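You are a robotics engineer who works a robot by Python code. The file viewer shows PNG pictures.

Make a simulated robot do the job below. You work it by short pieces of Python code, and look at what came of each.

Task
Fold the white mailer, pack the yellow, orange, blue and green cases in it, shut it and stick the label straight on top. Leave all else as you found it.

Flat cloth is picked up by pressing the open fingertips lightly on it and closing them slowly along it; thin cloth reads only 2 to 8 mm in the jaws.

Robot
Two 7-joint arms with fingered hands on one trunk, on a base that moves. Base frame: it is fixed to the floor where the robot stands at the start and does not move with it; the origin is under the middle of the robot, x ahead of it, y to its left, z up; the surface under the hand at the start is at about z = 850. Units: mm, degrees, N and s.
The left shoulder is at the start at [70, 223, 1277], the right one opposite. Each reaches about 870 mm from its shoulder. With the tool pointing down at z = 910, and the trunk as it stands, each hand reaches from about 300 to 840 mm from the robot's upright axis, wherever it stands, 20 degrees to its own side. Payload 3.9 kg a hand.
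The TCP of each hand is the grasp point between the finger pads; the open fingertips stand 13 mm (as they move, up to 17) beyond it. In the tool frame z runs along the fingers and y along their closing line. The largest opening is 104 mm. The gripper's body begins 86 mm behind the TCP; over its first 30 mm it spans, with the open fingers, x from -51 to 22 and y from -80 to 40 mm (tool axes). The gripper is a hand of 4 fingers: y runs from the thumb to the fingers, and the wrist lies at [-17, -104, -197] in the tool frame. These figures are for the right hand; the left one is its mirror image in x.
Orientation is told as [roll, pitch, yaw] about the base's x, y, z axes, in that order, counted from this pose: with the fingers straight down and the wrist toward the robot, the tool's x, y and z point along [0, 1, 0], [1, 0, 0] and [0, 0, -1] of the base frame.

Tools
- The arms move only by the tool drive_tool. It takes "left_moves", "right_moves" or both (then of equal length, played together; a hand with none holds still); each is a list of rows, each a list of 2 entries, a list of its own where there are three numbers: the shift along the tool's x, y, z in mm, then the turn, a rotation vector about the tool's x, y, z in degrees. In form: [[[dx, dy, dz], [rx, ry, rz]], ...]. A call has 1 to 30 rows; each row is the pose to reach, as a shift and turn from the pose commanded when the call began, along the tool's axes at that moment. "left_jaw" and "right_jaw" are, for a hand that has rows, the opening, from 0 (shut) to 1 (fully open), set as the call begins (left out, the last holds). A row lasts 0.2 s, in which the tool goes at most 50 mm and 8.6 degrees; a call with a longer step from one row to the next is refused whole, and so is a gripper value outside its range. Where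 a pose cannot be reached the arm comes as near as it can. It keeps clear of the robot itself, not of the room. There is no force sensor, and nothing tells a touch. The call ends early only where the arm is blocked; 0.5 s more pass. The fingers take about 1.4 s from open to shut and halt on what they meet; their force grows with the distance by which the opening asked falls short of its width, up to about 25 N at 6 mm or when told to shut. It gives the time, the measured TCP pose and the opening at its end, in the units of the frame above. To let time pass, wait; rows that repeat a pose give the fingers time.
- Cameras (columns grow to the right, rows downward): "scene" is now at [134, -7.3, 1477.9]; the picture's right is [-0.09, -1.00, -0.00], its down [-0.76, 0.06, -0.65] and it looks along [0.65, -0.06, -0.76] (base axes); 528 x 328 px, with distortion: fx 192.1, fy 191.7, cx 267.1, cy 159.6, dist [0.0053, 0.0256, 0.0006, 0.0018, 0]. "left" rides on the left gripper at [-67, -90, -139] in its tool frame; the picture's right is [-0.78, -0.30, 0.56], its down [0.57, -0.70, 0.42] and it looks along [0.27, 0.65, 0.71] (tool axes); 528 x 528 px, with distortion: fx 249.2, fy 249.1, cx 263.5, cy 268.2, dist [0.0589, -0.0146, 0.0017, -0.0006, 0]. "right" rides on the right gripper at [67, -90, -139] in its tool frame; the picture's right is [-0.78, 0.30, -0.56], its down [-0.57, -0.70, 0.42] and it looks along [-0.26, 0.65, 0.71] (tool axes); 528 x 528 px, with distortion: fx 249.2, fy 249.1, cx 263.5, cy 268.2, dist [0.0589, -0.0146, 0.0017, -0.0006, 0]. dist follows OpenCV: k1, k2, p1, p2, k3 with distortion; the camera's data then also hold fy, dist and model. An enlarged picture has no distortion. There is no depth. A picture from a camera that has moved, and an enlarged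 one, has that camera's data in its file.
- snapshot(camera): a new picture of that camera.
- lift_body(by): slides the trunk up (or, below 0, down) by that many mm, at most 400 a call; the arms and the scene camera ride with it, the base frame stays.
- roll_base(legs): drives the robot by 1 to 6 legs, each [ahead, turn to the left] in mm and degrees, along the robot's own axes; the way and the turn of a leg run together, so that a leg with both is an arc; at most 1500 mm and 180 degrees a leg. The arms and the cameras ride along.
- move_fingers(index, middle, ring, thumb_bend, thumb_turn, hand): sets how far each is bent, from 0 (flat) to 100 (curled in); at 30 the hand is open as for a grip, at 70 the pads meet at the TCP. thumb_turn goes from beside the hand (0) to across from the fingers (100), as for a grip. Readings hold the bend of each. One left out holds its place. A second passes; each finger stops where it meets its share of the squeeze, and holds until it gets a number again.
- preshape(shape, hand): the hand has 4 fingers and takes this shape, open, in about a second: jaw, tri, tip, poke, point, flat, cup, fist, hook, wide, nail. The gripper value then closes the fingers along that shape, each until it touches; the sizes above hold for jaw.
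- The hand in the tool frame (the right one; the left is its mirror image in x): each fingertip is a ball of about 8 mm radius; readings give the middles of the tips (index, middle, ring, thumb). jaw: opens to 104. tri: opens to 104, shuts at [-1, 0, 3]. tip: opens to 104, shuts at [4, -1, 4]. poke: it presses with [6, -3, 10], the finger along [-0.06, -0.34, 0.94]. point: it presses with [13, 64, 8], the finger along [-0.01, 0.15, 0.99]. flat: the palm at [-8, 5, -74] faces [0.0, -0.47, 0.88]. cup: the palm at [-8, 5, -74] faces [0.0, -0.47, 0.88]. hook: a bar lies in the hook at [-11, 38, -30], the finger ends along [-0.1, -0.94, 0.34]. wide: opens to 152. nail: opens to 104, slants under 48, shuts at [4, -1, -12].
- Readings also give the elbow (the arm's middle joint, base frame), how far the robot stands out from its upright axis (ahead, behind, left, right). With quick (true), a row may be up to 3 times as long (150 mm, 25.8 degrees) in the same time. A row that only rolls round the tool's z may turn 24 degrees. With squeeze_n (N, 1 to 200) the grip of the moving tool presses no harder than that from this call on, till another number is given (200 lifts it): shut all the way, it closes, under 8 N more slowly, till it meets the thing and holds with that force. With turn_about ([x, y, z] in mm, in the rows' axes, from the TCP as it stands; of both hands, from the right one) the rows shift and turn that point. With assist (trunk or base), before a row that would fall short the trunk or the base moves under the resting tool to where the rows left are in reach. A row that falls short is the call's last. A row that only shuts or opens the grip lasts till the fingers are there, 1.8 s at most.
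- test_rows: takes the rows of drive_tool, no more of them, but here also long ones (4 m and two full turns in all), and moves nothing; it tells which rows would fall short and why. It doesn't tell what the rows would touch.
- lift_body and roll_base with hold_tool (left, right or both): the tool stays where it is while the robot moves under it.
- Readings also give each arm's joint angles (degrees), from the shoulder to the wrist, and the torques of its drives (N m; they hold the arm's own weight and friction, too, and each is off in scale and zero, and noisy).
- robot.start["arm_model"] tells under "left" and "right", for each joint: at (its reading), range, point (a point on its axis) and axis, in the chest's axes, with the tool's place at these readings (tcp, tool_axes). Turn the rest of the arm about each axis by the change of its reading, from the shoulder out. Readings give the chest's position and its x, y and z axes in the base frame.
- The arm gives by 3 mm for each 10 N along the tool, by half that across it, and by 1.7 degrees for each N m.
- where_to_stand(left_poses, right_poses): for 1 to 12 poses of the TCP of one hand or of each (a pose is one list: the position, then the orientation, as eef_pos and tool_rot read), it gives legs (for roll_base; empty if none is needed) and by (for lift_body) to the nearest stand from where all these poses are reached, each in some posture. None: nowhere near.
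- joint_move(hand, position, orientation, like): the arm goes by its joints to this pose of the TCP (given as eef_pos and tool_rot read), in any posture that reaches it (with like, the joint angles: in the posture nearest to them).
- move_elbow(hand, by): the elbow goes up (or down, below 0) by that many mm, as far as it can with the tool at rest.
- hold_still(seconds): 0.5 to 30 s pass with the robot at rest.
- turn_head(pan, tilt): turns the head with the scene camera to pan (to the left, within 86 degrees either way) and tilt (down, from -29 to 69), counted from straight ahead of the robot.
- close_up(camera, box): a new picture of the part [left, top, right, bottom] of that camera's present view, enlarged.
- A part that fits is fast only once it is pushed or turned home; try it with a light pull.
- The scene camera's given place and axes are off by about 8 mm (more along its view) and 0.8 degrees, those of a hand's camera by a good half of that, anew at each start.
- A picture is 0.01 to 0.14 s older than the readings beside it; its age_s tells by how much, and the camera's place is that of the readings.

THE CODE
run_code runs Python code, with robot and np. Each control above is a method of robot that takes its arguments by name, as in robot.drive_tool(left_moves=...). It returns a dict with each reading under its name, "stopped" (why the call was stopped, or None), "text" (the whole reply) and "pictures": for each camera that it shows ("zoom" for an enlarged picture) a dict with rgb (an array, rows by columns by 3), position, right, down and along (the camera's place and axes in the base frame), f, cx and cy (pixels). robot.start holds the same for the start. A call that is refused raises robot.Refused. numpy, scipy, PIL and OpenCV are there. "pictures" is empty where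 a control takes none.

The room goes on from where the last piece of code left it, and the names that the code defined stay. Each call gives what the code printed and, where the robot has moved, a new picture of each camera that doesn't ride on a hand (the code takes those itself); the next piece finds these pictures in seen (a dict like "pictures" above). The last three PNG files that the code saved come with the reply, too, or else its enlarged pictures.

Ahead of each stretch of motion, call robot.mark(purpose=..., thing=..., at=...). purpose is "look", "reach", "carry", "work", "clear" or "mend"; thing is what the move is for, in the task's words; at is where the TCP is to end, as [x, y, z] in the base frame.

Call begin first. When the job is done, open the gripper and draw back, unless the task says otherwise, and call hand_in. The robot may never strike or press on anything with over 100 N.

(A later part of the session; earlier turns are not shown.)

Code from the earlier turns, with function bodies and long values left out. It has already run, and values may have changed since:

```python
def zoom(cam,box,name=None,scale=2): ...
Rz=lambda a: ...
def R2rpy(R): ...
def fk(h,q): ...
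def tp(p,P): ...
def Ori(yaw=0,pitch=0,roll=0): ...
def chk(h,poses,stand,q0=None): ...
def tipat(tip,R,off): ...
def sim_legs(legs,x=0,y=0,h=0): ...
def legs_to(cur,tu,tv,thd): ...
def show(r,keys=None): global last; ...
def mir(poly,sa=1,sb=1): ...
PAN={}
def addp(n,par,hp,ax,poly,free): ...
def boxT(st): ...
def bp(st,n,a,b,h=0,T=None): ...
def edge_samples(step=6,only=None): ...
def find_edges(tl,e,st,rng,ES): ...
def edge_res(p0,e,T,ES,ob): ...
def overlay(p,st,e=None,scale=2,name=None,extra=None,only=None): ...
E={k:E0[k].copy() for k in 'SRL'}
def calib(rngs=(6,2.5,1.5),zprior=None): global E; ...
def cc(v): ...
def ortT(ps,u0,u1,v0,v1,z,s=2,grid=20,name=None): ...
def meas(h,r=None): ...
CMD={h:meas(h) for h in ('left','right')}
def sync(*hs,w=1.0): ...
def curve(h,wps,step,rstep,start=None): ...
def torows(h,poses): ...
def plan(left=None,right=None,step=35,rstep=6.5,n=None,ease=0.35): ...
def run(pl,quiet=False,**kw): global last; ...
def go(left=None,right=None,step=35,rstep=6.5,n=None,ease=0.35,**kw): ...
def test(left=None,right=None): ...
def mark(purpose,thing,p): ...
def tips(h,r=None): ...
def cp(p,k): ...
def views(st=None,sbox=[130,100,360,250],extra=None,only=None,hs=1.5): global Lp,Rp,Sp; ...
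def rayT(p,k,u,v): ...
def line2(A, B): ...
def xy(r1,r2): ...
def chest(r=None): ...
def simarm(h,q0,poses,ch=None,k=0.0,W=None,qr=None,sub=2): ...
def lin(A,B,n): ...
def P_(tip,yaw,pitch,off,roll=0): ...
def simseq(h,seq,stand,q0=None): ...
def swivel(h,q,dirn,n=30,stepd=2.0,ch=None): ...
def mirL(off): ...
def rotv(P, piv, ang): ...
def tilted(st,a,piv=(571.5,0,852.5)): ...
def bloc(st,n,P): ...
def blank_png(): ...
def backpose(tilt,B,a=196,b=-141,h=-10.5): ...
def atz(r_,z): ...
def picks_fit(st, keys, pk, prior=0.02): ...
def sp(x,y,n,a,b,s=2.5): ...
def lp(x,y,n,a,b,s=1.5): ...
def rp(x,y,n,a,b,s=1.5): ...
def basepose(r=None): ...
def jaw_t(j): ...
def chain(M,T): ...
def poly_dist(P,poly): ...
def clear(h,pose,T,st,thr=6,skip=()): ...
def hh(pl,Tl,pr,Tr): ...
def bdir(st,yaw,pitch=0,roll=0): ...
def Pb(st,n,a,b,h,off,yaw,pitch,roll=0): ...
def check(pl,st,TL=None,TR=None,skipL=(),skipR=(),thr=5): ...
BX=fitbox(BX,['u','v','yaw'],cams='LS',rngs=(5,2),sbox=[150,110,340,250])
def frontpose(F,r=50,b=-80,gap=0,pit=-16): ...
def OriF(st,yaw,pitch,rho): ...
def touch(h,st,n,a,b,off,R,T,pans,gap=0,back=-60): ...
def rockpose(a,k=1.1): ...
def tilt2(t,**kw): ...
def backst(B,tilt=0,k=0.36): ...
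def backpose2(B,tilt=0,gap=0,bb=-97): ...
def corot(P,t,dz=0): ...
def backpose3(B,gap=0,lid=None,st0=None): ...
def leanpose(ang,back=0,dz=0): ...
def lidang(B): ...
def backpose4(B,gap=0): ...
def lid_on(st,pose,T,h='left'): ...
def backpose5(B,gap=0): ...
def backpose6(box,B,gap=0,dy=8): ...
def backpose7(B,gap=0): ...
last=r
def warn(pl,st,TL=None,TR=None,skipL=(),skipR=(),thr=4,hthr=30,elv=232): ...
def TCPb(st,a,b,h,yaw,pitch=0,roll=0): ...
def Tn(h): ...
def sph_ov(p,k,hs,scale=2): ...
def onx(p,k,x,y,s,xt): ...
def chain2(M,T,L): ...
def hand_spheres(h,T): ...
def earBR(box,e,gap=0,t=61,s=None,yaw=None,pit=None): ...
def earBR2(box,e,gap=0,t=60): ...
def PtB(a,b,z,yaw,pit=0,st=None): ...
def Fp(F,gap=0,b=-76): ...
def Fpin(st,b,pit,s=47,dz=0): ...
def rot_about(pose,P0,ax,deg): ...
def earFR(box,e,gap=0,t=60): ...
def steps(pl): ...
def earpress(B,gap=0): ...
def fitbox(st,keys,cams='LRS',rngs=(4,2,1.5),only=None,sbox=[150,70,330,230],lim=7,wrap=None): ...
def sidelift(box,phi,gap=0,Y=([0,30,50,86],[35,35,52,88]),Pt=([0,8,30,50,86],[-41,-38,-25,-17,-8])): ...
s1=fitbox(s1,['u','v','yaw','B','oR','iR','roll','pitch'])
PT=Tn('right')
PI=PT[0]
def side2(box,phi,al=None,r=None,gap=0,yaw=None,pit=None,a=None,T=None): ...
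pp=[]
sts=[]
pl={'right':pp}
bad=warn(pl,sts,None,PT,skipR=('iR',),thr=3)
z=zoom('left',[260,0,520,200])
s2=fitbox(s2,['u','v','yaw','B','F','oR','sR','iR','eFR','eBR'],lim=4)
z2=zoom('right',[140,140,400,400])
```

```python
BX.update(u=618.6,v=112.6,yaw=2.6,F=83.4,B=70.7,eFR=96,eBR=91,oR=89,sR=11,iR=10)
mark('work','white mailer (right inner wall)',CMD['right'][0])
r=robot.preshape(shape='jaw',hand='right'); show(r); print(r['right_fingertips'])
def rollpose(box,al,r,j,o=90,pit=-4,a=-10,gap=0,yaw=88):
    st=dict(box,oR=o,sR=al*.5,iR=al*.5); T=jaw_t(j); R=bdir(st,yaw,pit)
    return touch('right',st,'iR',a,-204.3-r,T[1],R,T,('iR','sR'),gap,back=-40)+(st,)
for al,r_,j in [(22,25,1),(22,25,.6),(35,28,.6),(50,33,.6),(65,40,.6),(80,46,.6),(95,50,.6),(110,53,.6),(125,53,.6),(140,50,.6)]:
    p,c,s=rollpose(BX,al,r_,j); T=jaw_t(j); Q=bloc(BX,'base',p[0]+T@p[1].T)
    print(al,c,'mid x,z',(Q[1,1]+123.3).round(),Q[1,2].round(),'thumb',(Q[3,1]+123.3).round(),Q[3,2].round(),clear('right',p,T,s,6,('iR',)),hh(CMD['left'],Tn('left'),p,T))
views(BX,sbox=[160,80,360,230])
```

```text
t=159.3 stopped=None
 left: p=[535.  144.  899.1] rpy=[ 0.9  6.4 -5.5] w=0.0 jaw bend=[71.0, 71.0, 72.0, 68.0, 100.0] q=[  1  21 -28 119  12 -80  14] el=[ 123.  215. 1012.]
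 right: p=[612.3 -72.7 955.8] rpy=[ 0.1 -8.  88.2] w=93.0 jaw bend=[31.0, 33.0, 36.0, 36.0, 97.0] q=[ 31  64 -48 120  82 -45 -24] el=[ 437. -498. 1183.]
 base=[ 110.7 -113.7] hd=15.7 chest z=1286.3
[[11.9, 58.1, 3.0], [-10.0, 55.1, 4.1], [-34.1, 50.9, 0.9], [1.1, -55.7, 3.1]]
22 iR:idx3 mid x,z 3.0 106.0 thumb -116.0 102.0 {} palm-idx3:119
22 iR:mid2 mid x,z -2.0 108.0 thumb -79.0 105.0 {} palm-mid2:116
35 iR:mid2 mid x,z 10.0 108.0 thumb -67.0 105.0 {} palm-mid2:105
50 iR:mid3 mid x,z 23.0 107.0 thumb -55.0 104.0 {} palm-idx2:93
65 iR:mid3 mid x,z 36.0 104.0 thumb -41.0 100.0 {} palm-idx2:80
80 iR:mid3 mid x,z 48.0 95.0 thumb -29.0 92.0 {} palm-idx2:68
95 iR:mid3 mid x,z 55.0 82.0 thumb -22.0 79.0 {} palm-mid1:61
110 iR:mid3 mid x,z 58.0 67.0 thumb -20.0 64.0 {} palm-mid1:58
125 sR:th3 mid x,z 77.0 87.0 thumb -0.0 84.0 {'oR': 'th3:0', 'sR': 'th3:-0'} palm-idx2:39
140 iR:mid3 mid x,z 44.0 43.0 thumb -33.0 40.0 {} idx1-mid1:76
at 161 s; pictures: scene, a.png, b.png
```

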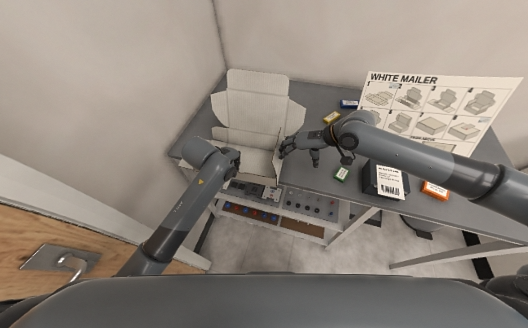

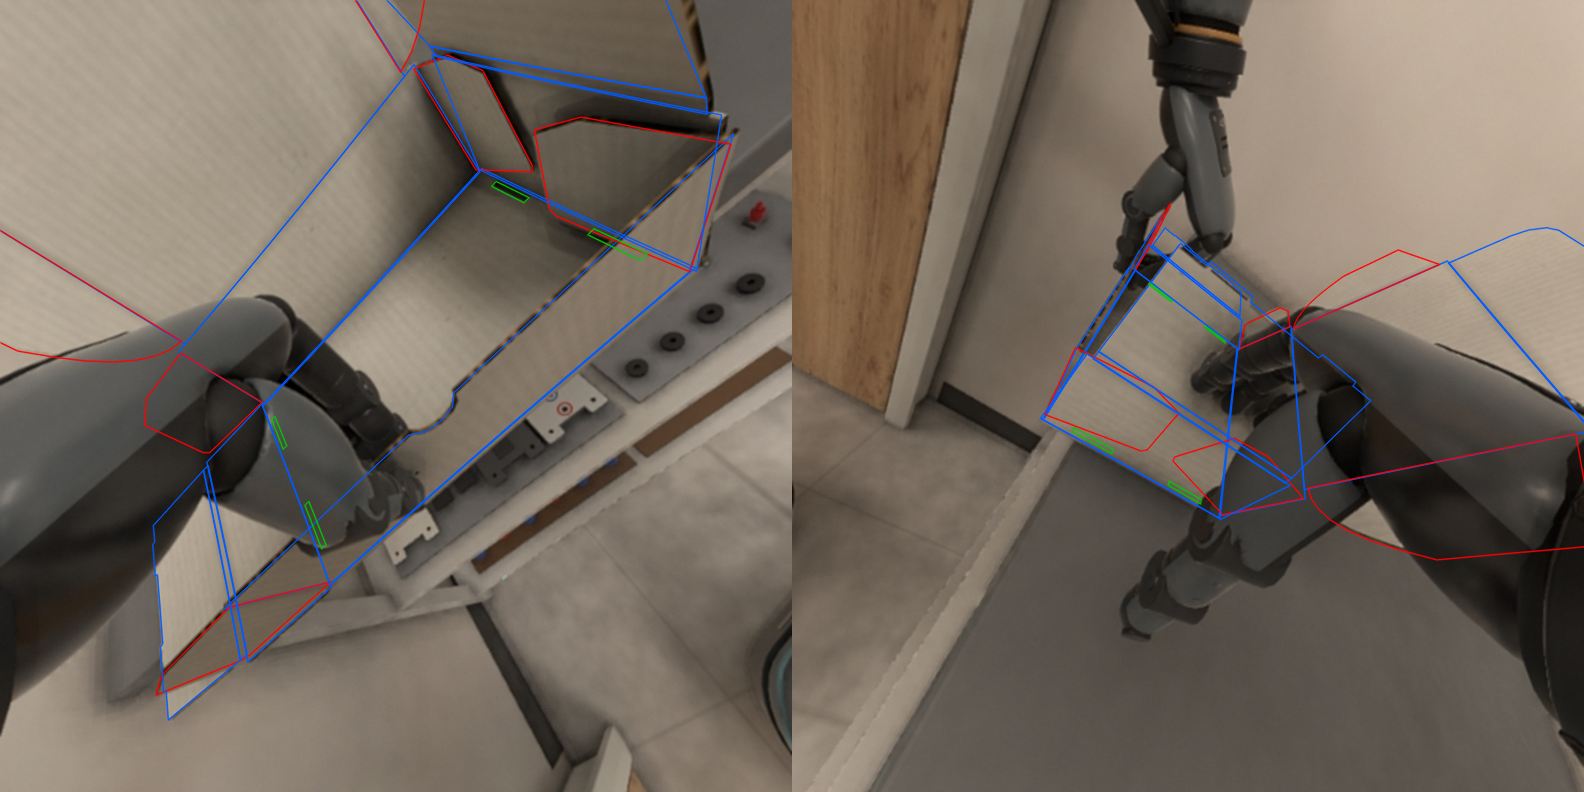

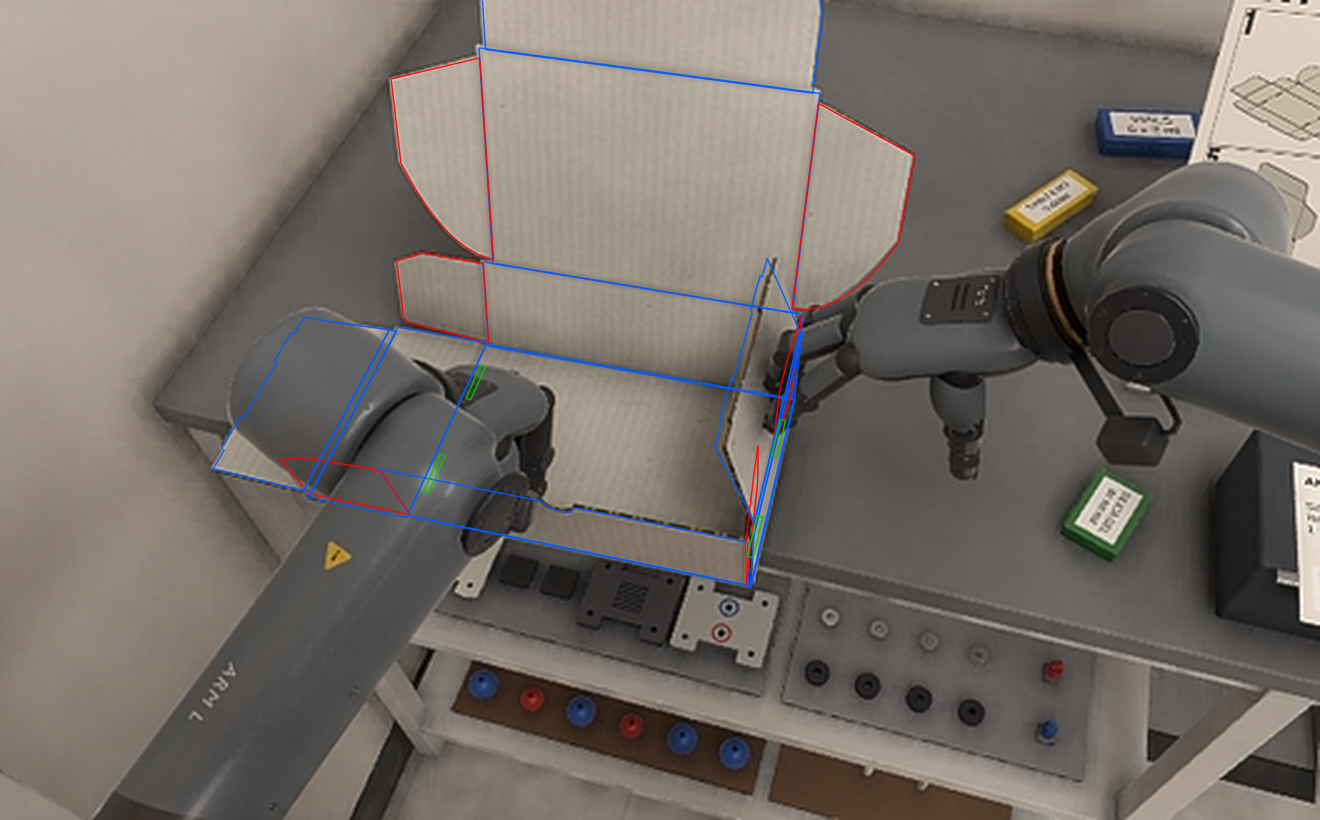

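```python
print(last['left_joint torques'])
d=np.array([46,-22,0.]); hinge=bp(BX,'base',-80.5,0,-0.85); bax=Rz(BX['yaw'])[:,1]
fs=[.08,.27,.5,.73,.92,1,1]; ups=[2.5,3,3,3,2.5,1,-1.5]; js=[.87,.73,.6,.6,.6,.6,.6]
pls=[];prs=[];sts=[];TRs=[]
for f,up,j in zip(fs,ups,js):
    L=rot_about(CMD['left'],hinge,bax,5.5*f); pls.append((L[0]+d*f+[0,0,up],L[1]))
    box=dict(BX,u=BX['u']+d[0]*f,v=BX['v']+d[1]*f,F=83.4+5.5*f)
    p,c,s=rollpose(box,20,25,j,o=87.5,pit=-8+3*f,a=0,yaw=86+2*f); prs.append(p); sts.append(s); TRs.append(jaw_t(j))
B3=box
for al,r_ in [(30,27),(42,30),(54,35),(65,40)]:
    p,c,s=rollpose(B3,al,r_,.6,o=89.5,a=0); prs.append(p); sts.append(s); TRs.append(jaw_t(.6)); pls.append(pls[-1])
pl={'left':pls,'right':prs}
bad=warn(pl,sts,None,TRs,skipL=('F',),skipR=('iR',),thr=3); steps(pl)
if not bad:
    mark('work','white mailer (right inner wall)',prs[-1][0])
    r=run(pl,right_jaw=0.6); print(r['right_fingertips'],r['left_joint torques'])
    views(sts[-1],sbox=[160,80,360,230])
    z=zoom('left',[260,0,520,200]); overlay(z,None,E['L'],2,'c.png')
```

```text
[6.42, 0.91, 1.48, 6.32, -0.28, 0.13, -0.1]
left q [ 14.  17. -30. 107.  16. -85.  17.] el [ 192.  212. 1021.] max v 216 err 0 rows 11
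right q [ 41.  53. -49. 107.  83. -54. -27.] el [ 474. -444. 1172.] max v -444 err 0 rows 11
left max step 12.6 1.3
right max step 13.5 1.0
t=164.0 stopped=None
 left: p=[586.5 122.8 899.6] rpy=[-0.1 11.9 -5.9] w=0.0 jaw bend=[71.0, 71.0, 72.0, 68.0, 100.0] q=[ 14  16 -29 106  15 -85  16] el=[ 198.  205. 1020.]
 right: p=[659.4 -37.9 963.9] rpy=[ 0.3 -3.8 90.3] w=61.7 jaw bend=[48.0, 46.0, 46.0, 46.0, 99.0] q=[ 42  54 -50 107  84 -53 -27] el=[ 476. -442. 1176.]
 base=[ 110.6 -113.6] hd=15.7 chest z=1287.5
 dev left [4.4 0.9 2.6] [-0.  -0.1  0.1]
 dev right [1.4 0.2 2.2] [-0.2  0.3 -0.3]
[[10.0, 36.8, 4.7], [-11.1, 39.0, 4.2], [-32.7, 38.6, -0.4], [-0.3, -41.2, 3.0]] [9.17, -0.66, 1.45, 5.7, 0.08, 0.38, -0.03]
at 164 s; pictures: scene, a.png, b.png, c.png
```

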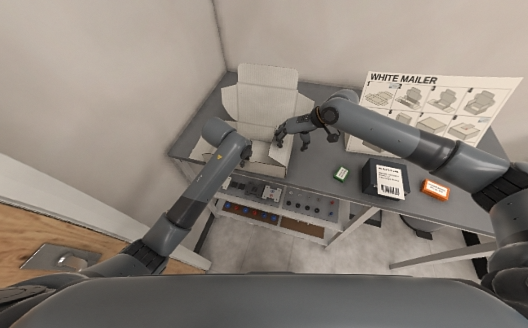

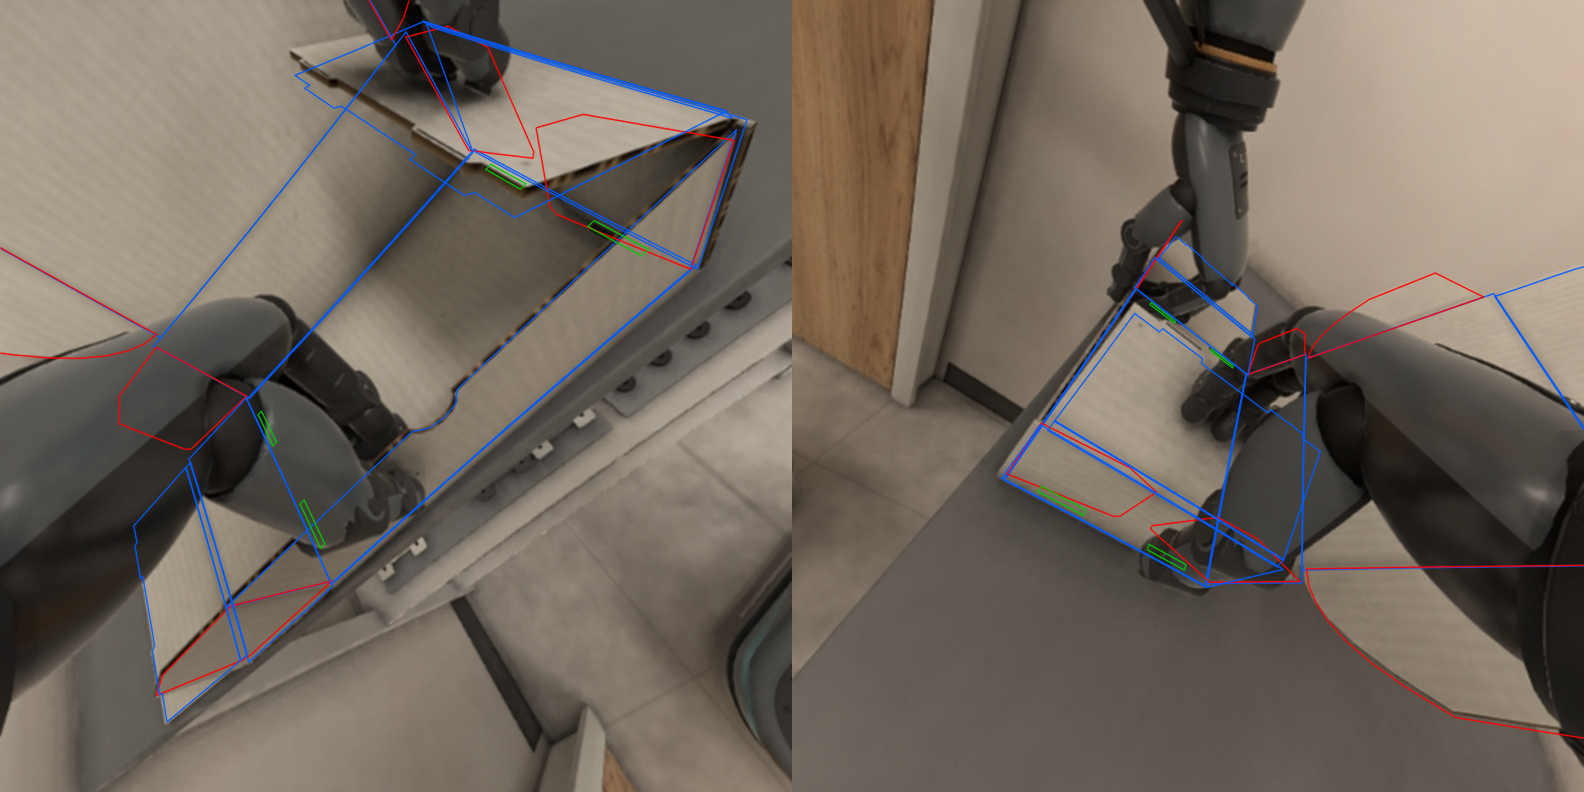

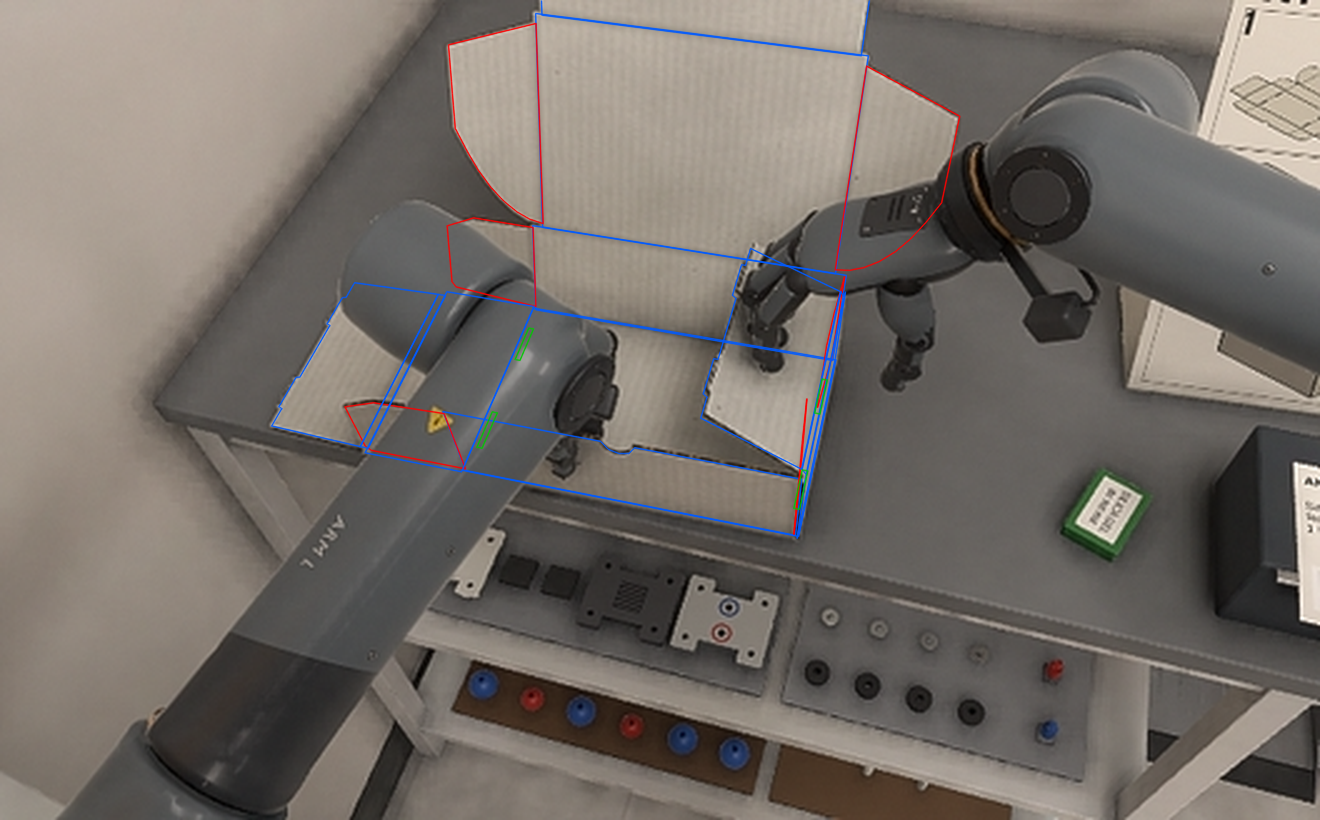

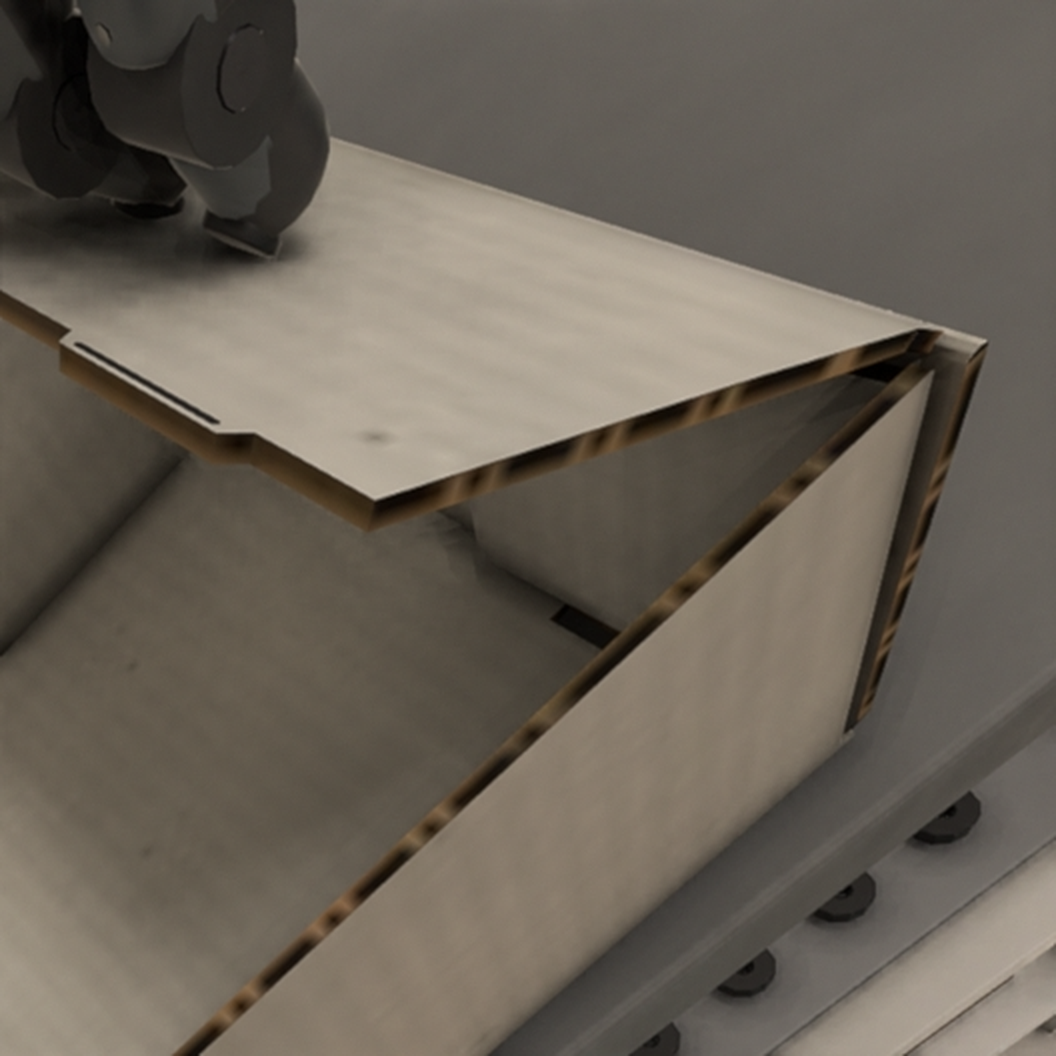

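```python
st=dict(B3,oR=88,sR=29,iR=29)
views(st,sbox=[160,80,360,230])
```

```text
at 164 s; pictures: a.png, b.png
```

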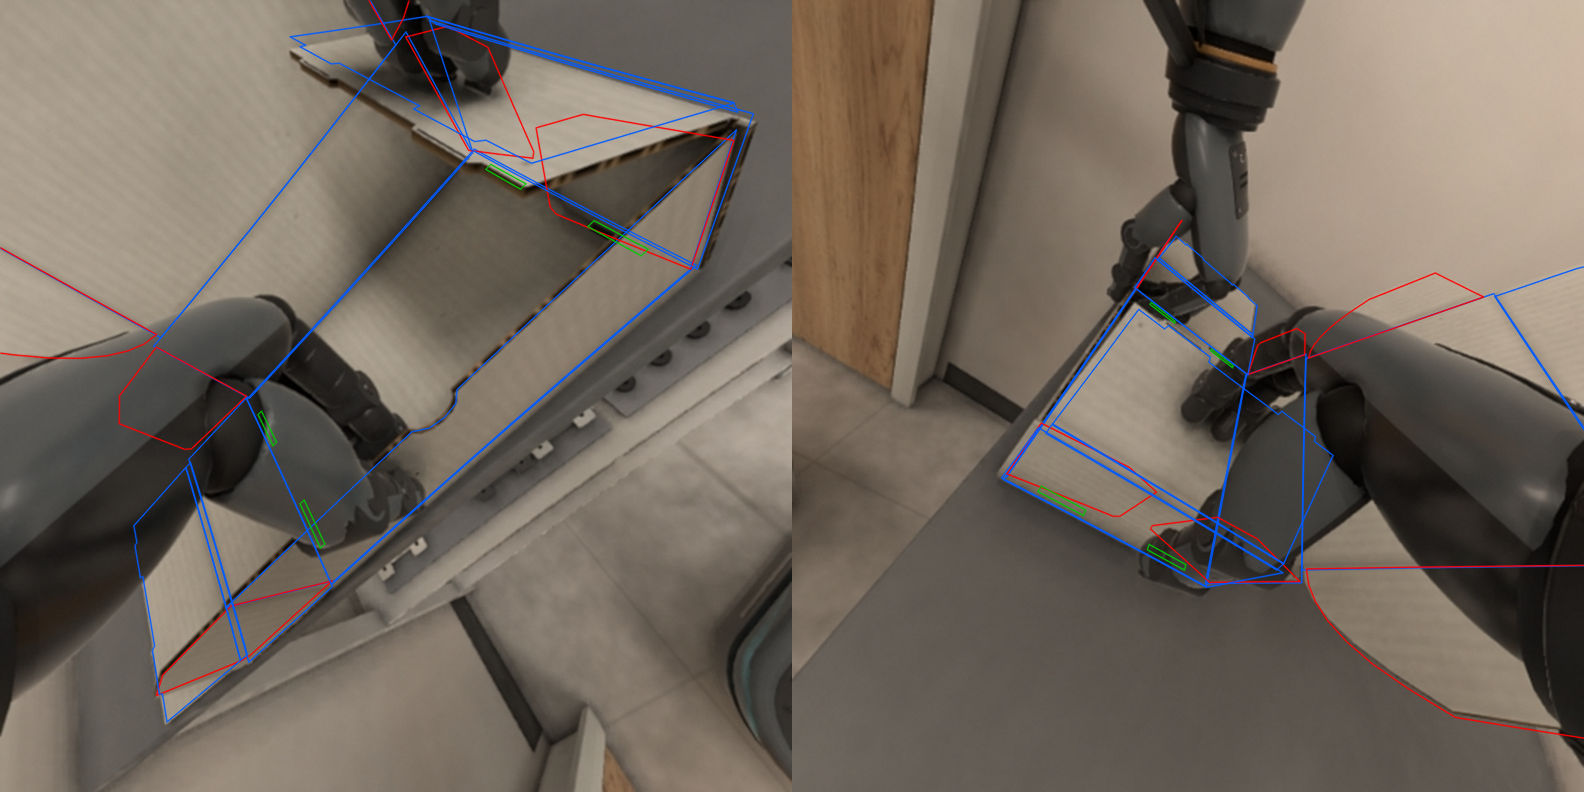

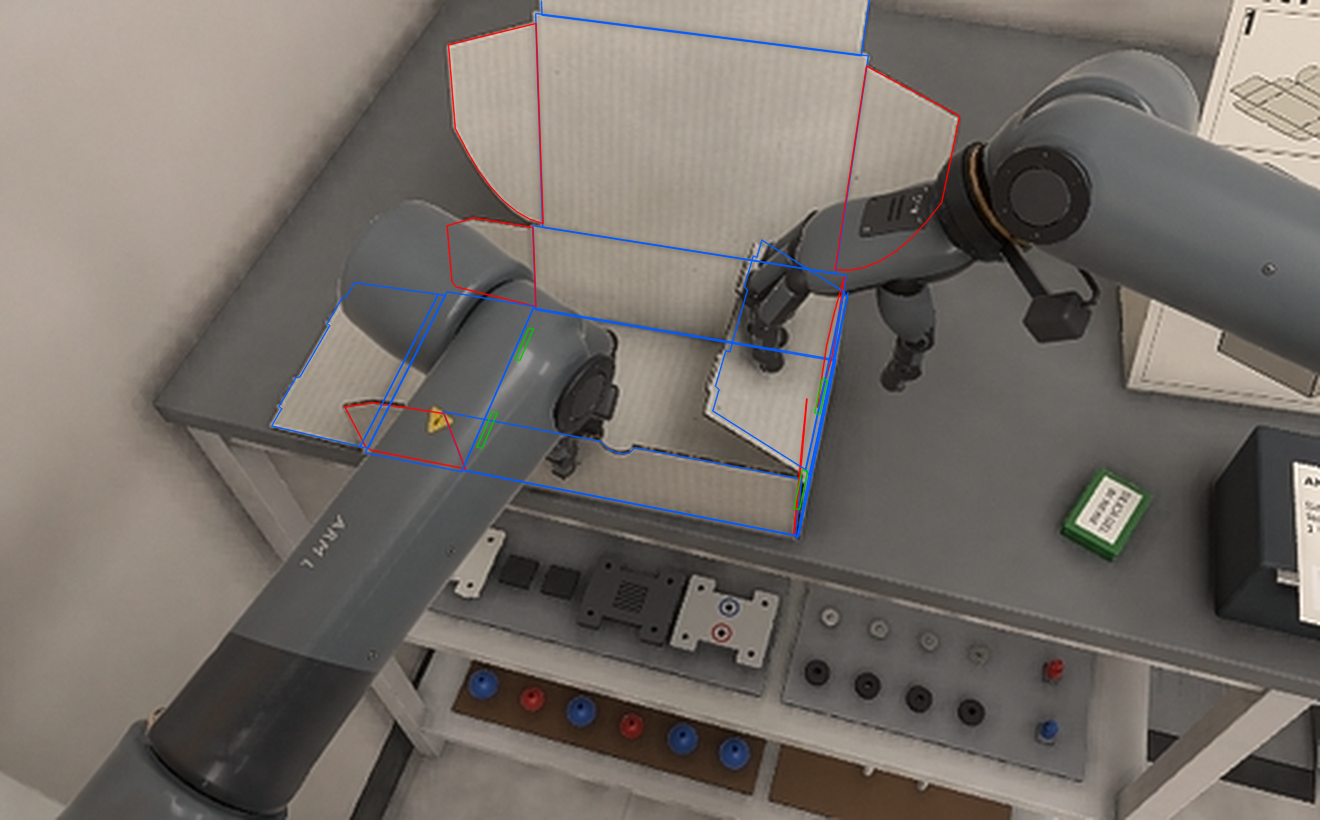

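```python
print({n:PAN[n]['poly'][:,:2].round(1).tolist() for n in ['iR','oR','sR','eBR','eFR','lid','tuck','dR','F','B']})
st=fitbox(dict(st,sR=32,iR=32),['u','v','yaw','B','oR','sR','iR'],only=['base','F','B','lid','dR','dL','oL','iL','iR','oR'],sbox=[160,80,360,230])
views(st,sbox=[160,80,360,230])
print(tips('right').round(1), bloc(st,'iR',tips('right')).round(1))
```

```text
{'iR': [[-77.5, -204.3], [-74.7, -277.1], [-58.0, -277.1], [-57.0, -280.0], [-28.0, -280.0], [-27.0, -277.1], [27.0, -277.1], [28.0, -280.0], [57.0, -280.0], [58.0, -277.1], [74.7, -277.1], [77.5, -204.3]], 'oR': [[-81.8, -123.3], [-81.8, -198.5], [81.8, -198.5], [81.8, -123.3]], 'sR': [[-77.5, -198.0], [-77.5, -204.3], [77.5, -204.3], [77.5, -198.0]], 'eBR': [[83.0, -120.7], [83.0, -194.0], [87.0, -197.4], [136.6, -197.4], [148.8, -172.5], [152.0, -120.7]], 'eFR': [[-83.0, -120.7], [-83.0, -194.0], [-87.0, -197.4], [-136.6, -197.4], [-148.8, -172.5], [-152.0, -120.7]], 'lid': [[153.5, 113.0], [310.5, 113.0], [310.5, -113.0], [153.5, -113.0]], 'tuck': [[310.0, 108.5], [357.0, 108.5], [368.0, 105.5], [376.5, 97.0], [379.5, 86.0], [379.5, -86.0], [376.5, -97.0], [368.0, -105.5], [357.0, -108.5], [310.0, -108.5]], 'dR': [[156.5, -112.5], [158.5, -123.0], [163.0, -133.0], [170.0, -143.0], [180.0, -153.0], [192.0, -162.0], [206.0, -170.0], [222.3, -177.9], [282.2, -177.9], [304.0, -113.0]], 'F': [[-80.5, 121.0], [-154.2, 121.0], [-154.2, 11.5], [-146.0, 7.0], [-143.5, 0.0], [-146.0, -7.0], [-154.2, -11.5], [-154.2, -121.0], [-80.5, -121.0]], 'B': [[80.0, 121.0], [153.5, 121.0], [153.5, -121.0], [80.0, -121.0]]}
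{'u': 661.7, 'v': 92.0, 'yaw': 2.3, 'B': 70.0, 'oR': 89.5, 'sR': 25.8, 'iR': 32.0} [45, 47, 79] 0.18
[[649.2  -1.  961.7]
 [670.3   1.3 962.2]
 [691.9   0.7 966.7]
 [659.9 -78.9 958.2]] [[ -16.1 -243.8   -6.4]
 [   4.8 -245.3   -6.1]
 [  26.1 -246.5  -10.5]
 [  -8.7 -177.   -45.3]]
at 164 s; pictures: a.png, b.png
```

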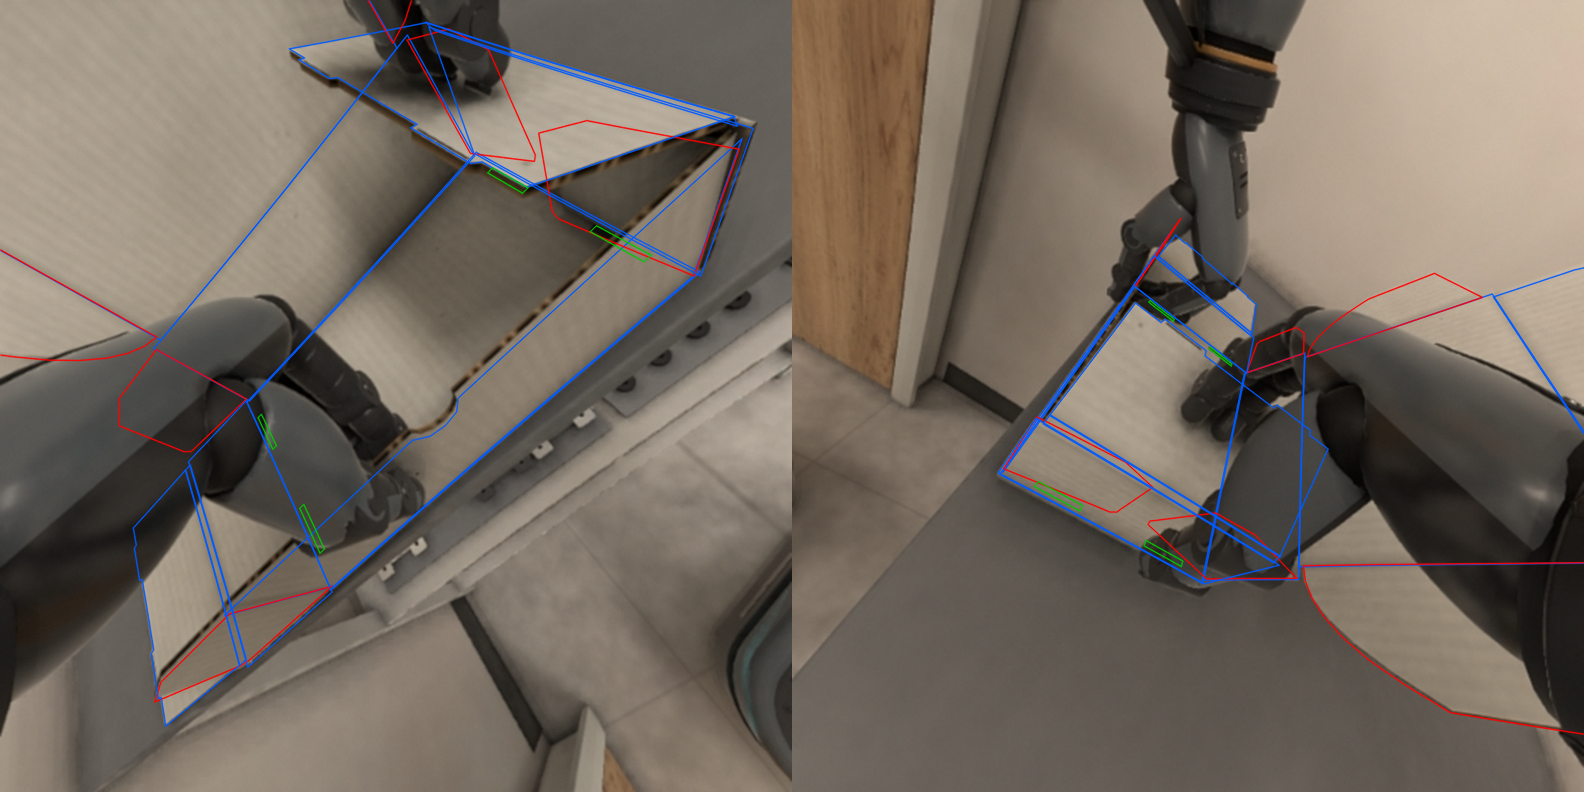

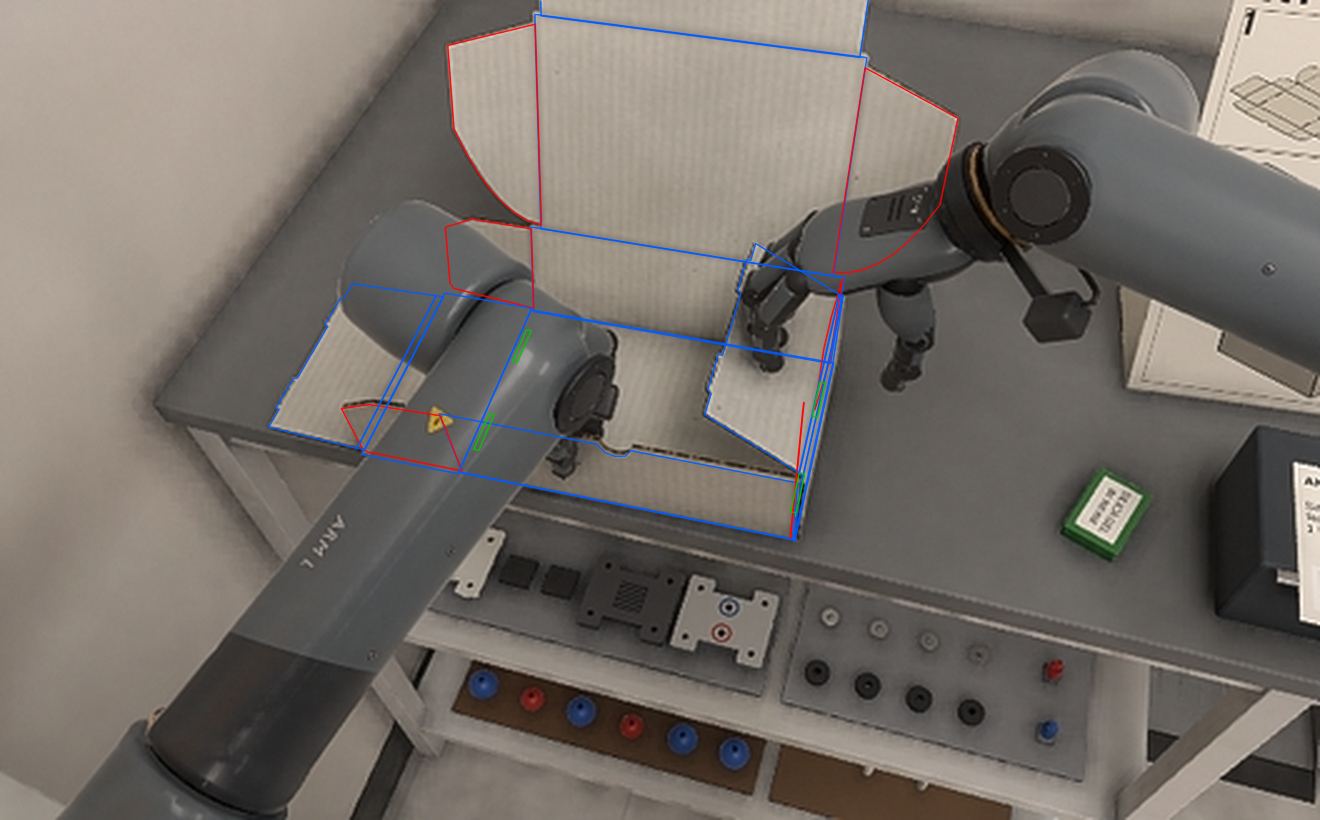

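```python
B4=dict(st,u=663,v=91.6,yaw=2.4,F=91,B=70.3)
print('CMD r',CMD['right'][0].round(1),R2rpy(CMD['right'][1]).round(1),'dev',(meas('right')[0]-CMD['right'][0]).round(1))
for al,r in [(58,40),(66,41),(75,43),(85,44),(95,46),(110,50)]:
    P,w,s=rollpose(B4,al,r,0.6,o=90,a=4,gap=-1.2)
    tp=P[0]+jaw_t(.6)@P[1].T
    print(al,r,P[0].round(1),w,(bloc(B4,'base',tp[1])+[0,123.3,0]).round(1), 'thumb',(bloc(B4,'base',tp[3])+[0,123.3,0]).round(1))
print('now mid',(bloc(B4,'base',tips('right')[1])+[0,123.3,0]).round(1), np.array(last['right_fingertips']).round(1).tolist())
for B,l,t in [(70.3,0,0),(77,0,0),(85,3,0),(88,6,0)]:
    s=dict(B4,B=B,lid=l,tuck=t); print(B,bp(s,'tuck',379.5,40).round(1),bloc(B4,'base',bp(s,'tuck',379.5,40)).round(1),bloc(B4,'base',bp(s,'dR',282,-178)).round(1))
Sp=zoom('scene',[170,20,340,150]); overlay(Sp,B4,E['S'],2.5,'b.png')
```

```text
CMD r [658.1 -38.1 961.7] [ 0.  -4.  90.6] dev [1.4 0.2 2.2]
58 40 [660.1 -38.9 964.4] iR:mid3 [[  4.   33.2 106.7]] thumb [[ -9.6 -44.2 103.4]]
66 41 [659.9 -34.1 960.1] iR:mid3 [[  4.   38.  102.4]] thumb [[ -9.6 -39.4  99.1]]
75 43 [659.7 -28.5 954.6] iR:mid3 [[ 4.  43.5 96.9]] thumb [[ -9.6 -33.9  93.7]]
85 44 [659.5 -24.5 947. ] iR:mid3 [[ 4.  47.5 89.5]] thumb [[ -9.6 -29.9  86.2]]
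95 46 [659.4 -20.8 938.7] iR:mid3 [[ 4.  51.1 81.3]] thumb [[ -9.6 -26.3  78. ]]
110 50 [659.2 -17.3 924.4] iR:mid3 [[ 4.  54.6 67.2]] thumb [[ -9.6 -22.8  63.9]]
now mid [[  3.5  34.  106.2]] [[10.0, 36.8, 4.7], [-11.1, 39.0, 4.2], [-32.7, 38.6, -0.4], [-0.3, -41.2, 3.0]]
70.3 [ 843.7  139.7 1139.8] [[180.2  40.  281.4]] [[ 140.5 -177.5  192.1]]
77 [ 809.7  138.3 1149.7] [[146.6  40.  291.2]] [[ 117.6 -177.5  197.8]]
85 [ 756.   136.1 1156.9] [[ 93.5  40.  298.3]] [[  82.9 -177.5  201.1]]
88 [ 728.1  134.9 1156.6] [[ 66.  40. 298.]] [[  65.6 -177.5  200.3]]
at 164 s; pictures: b.png
```

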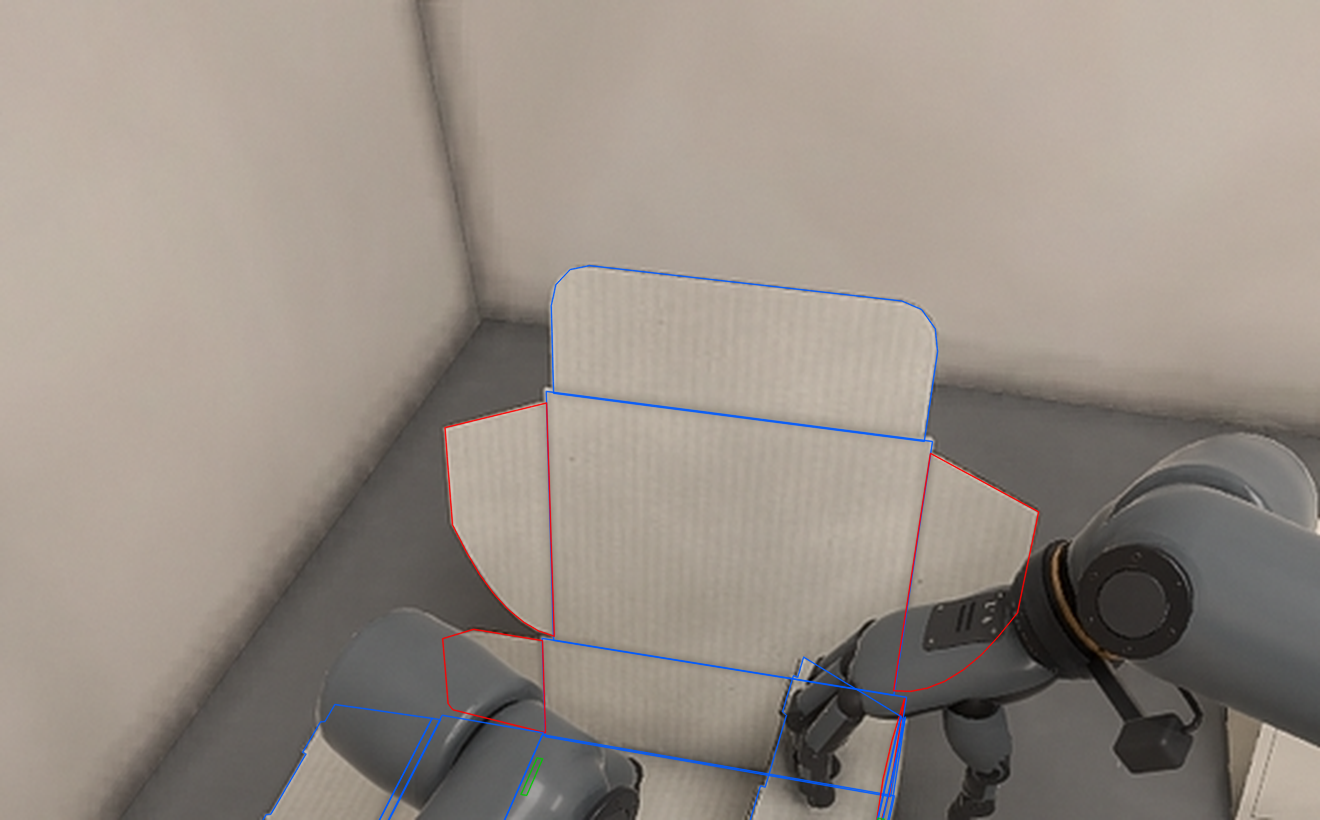

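```python
OFFR=np.array([-1.5,-0.5,-2.3])
def RP(al,r,box=None,j=0.6):
    P,w,s=rollpose(box or B4,al,r,j,o=90,a=4,gap=-1.2); return (P[0]+OFFR,P[1])
pl={'right':[RP(63,40.5),RP(69,41.5),RP(75,42)]}
steps(pl)
mark('work','right inner wall of the mailer',pl['right'][-1][0])
r=run(pl)
st=dict(B4,oR=90,sR=35,iR=40)
views(st,sbox=[160,80,360,230],only=['base','F','B','iR','oR','lid'])
```

```text
right max step 5.0 0.2
t=165.1 stopped=None
 left: p=[586.5 122.8 899.6] rpy=[-0.1 11.9 -5.9] w=0.0 jaw bend=[71.0, 71.0, 72.0, 68.0, 100.0] q=[ 14  16 -29 106  15 -85  16] el=[ 198.  205. 1020.]
 right: p=[659.4 -30.8 954.8] rpy=[ 0.2 -4.2 90.4] w=63.1 jaw bend=[46.0, 45.0, 46.0, 46.0, 99.0] q=[ 42  52 -51 105  83 -53 -27] el=[ 481. -436. 1171.]
 base=[ 110.6 -113.6] hd=15.7 chest z=1287.5
 dev right [ 1.1 -0.9  2.8] [0.2 0.2 0. ]
at 165 s; pictures: scene, a.png, b.png
```

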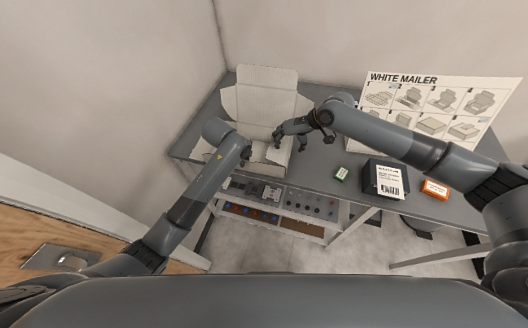

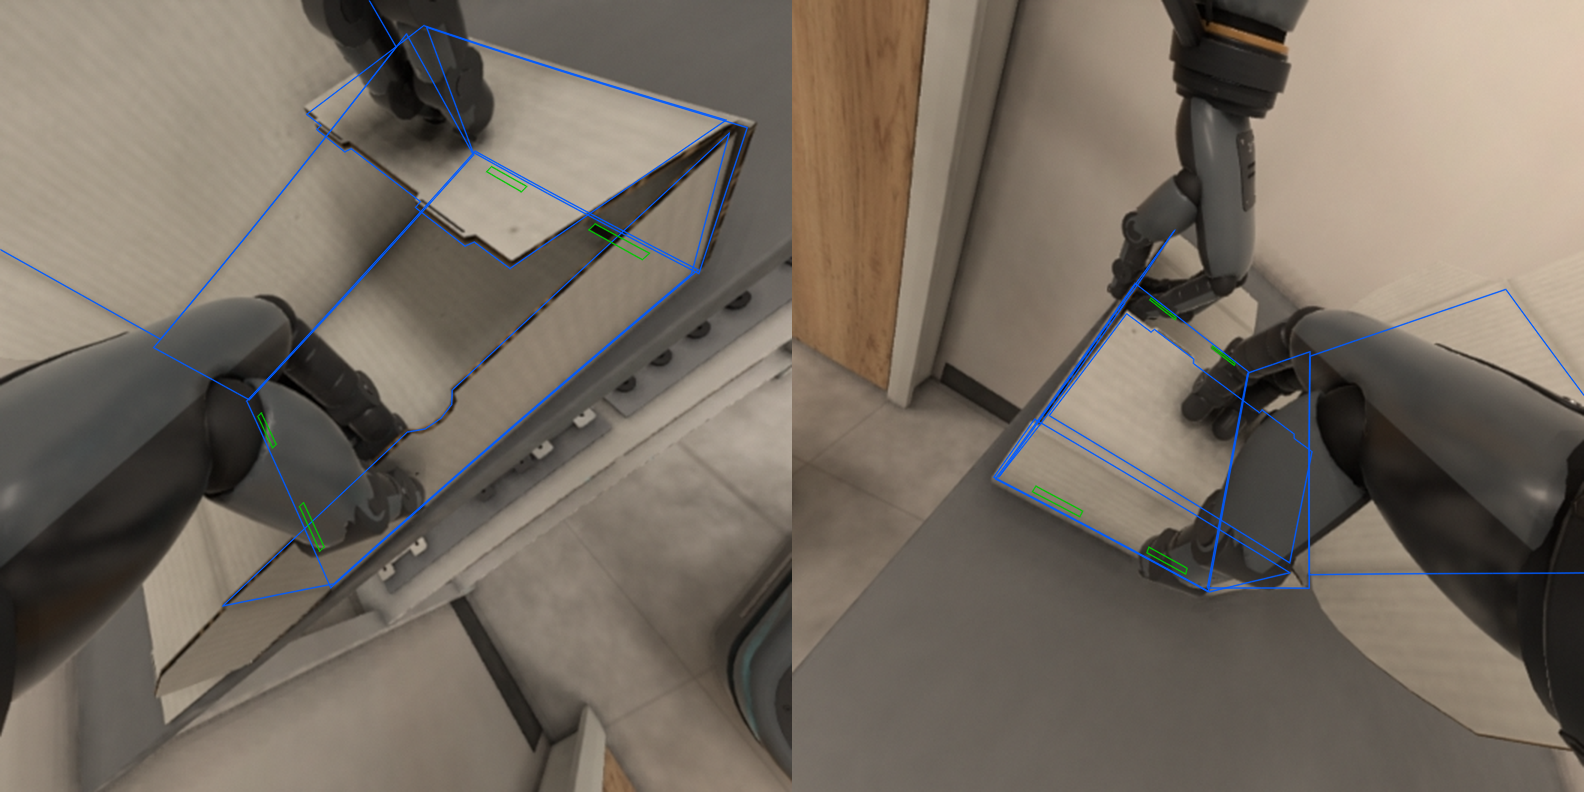

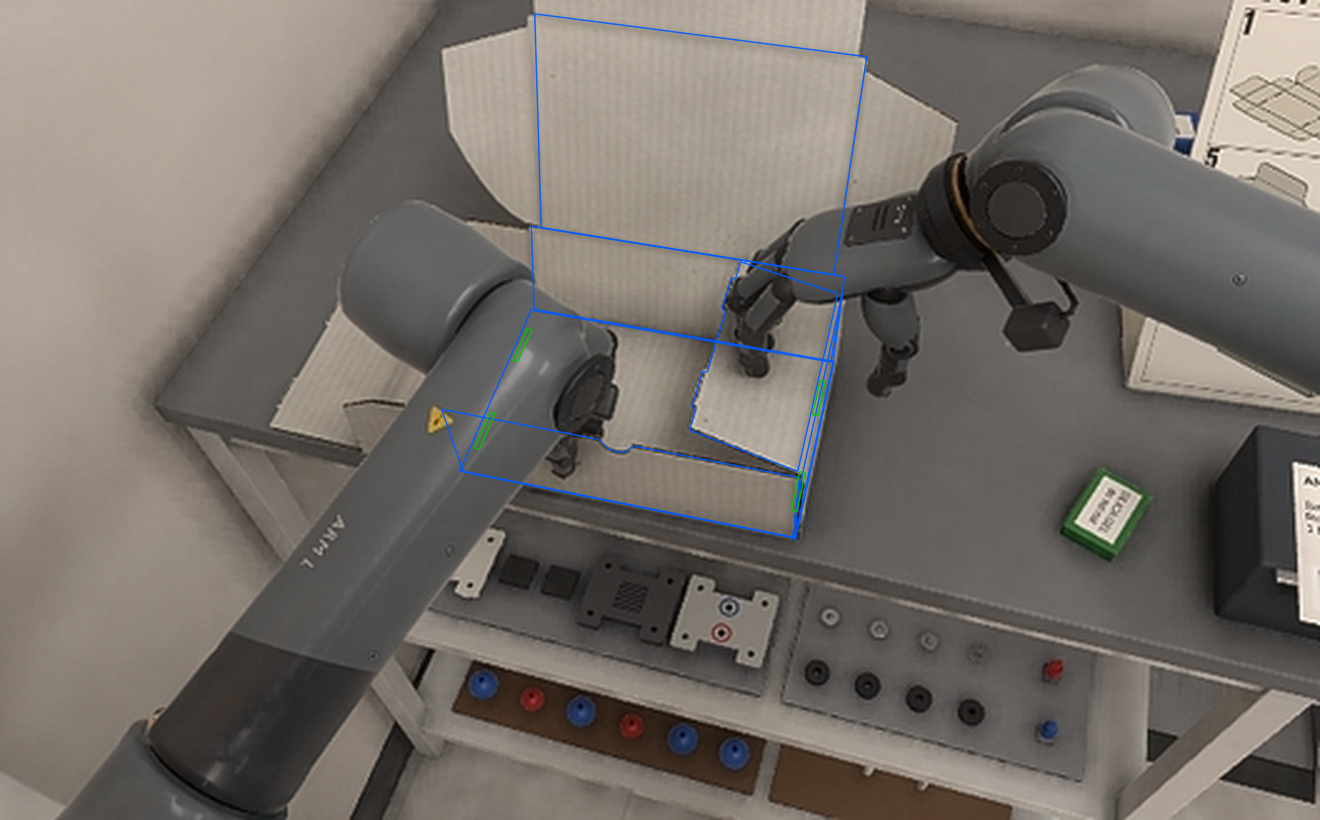

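```python
st=fitbox(dict(st,B=73),['u','v','yaw','B','lid','oR','sR','iR'],only=['base','F','B','lid','tuck','dR','dL','oL','iL','iR','oR'],sbox=[160,40,360,230])
z=zoom('right',[270,310,400,440]); overlay(z,None,E['R'],1.5,'a.png')
z2=zoom('left',[180,0,400,200]); overlay(z2,None,E['L'],1.5,'b.png')
print(last['right_joint torques'] if 'right_joint torques' in last else [k for k in last])
```

```text
{'u': 662.2, 'v': 91.3, 'yaw': 2.4, 'B': 71.6, 'lid': 2.5, 'oR': 90.0, 'sR': 36.7, 'iR': 35.6} [44, 52, 131] 0.14
[13.4, 4.35, 8.5, 3.95, -0.28, 0.69, 0.17]
at 165 s; pictures: a.png, b.png
```

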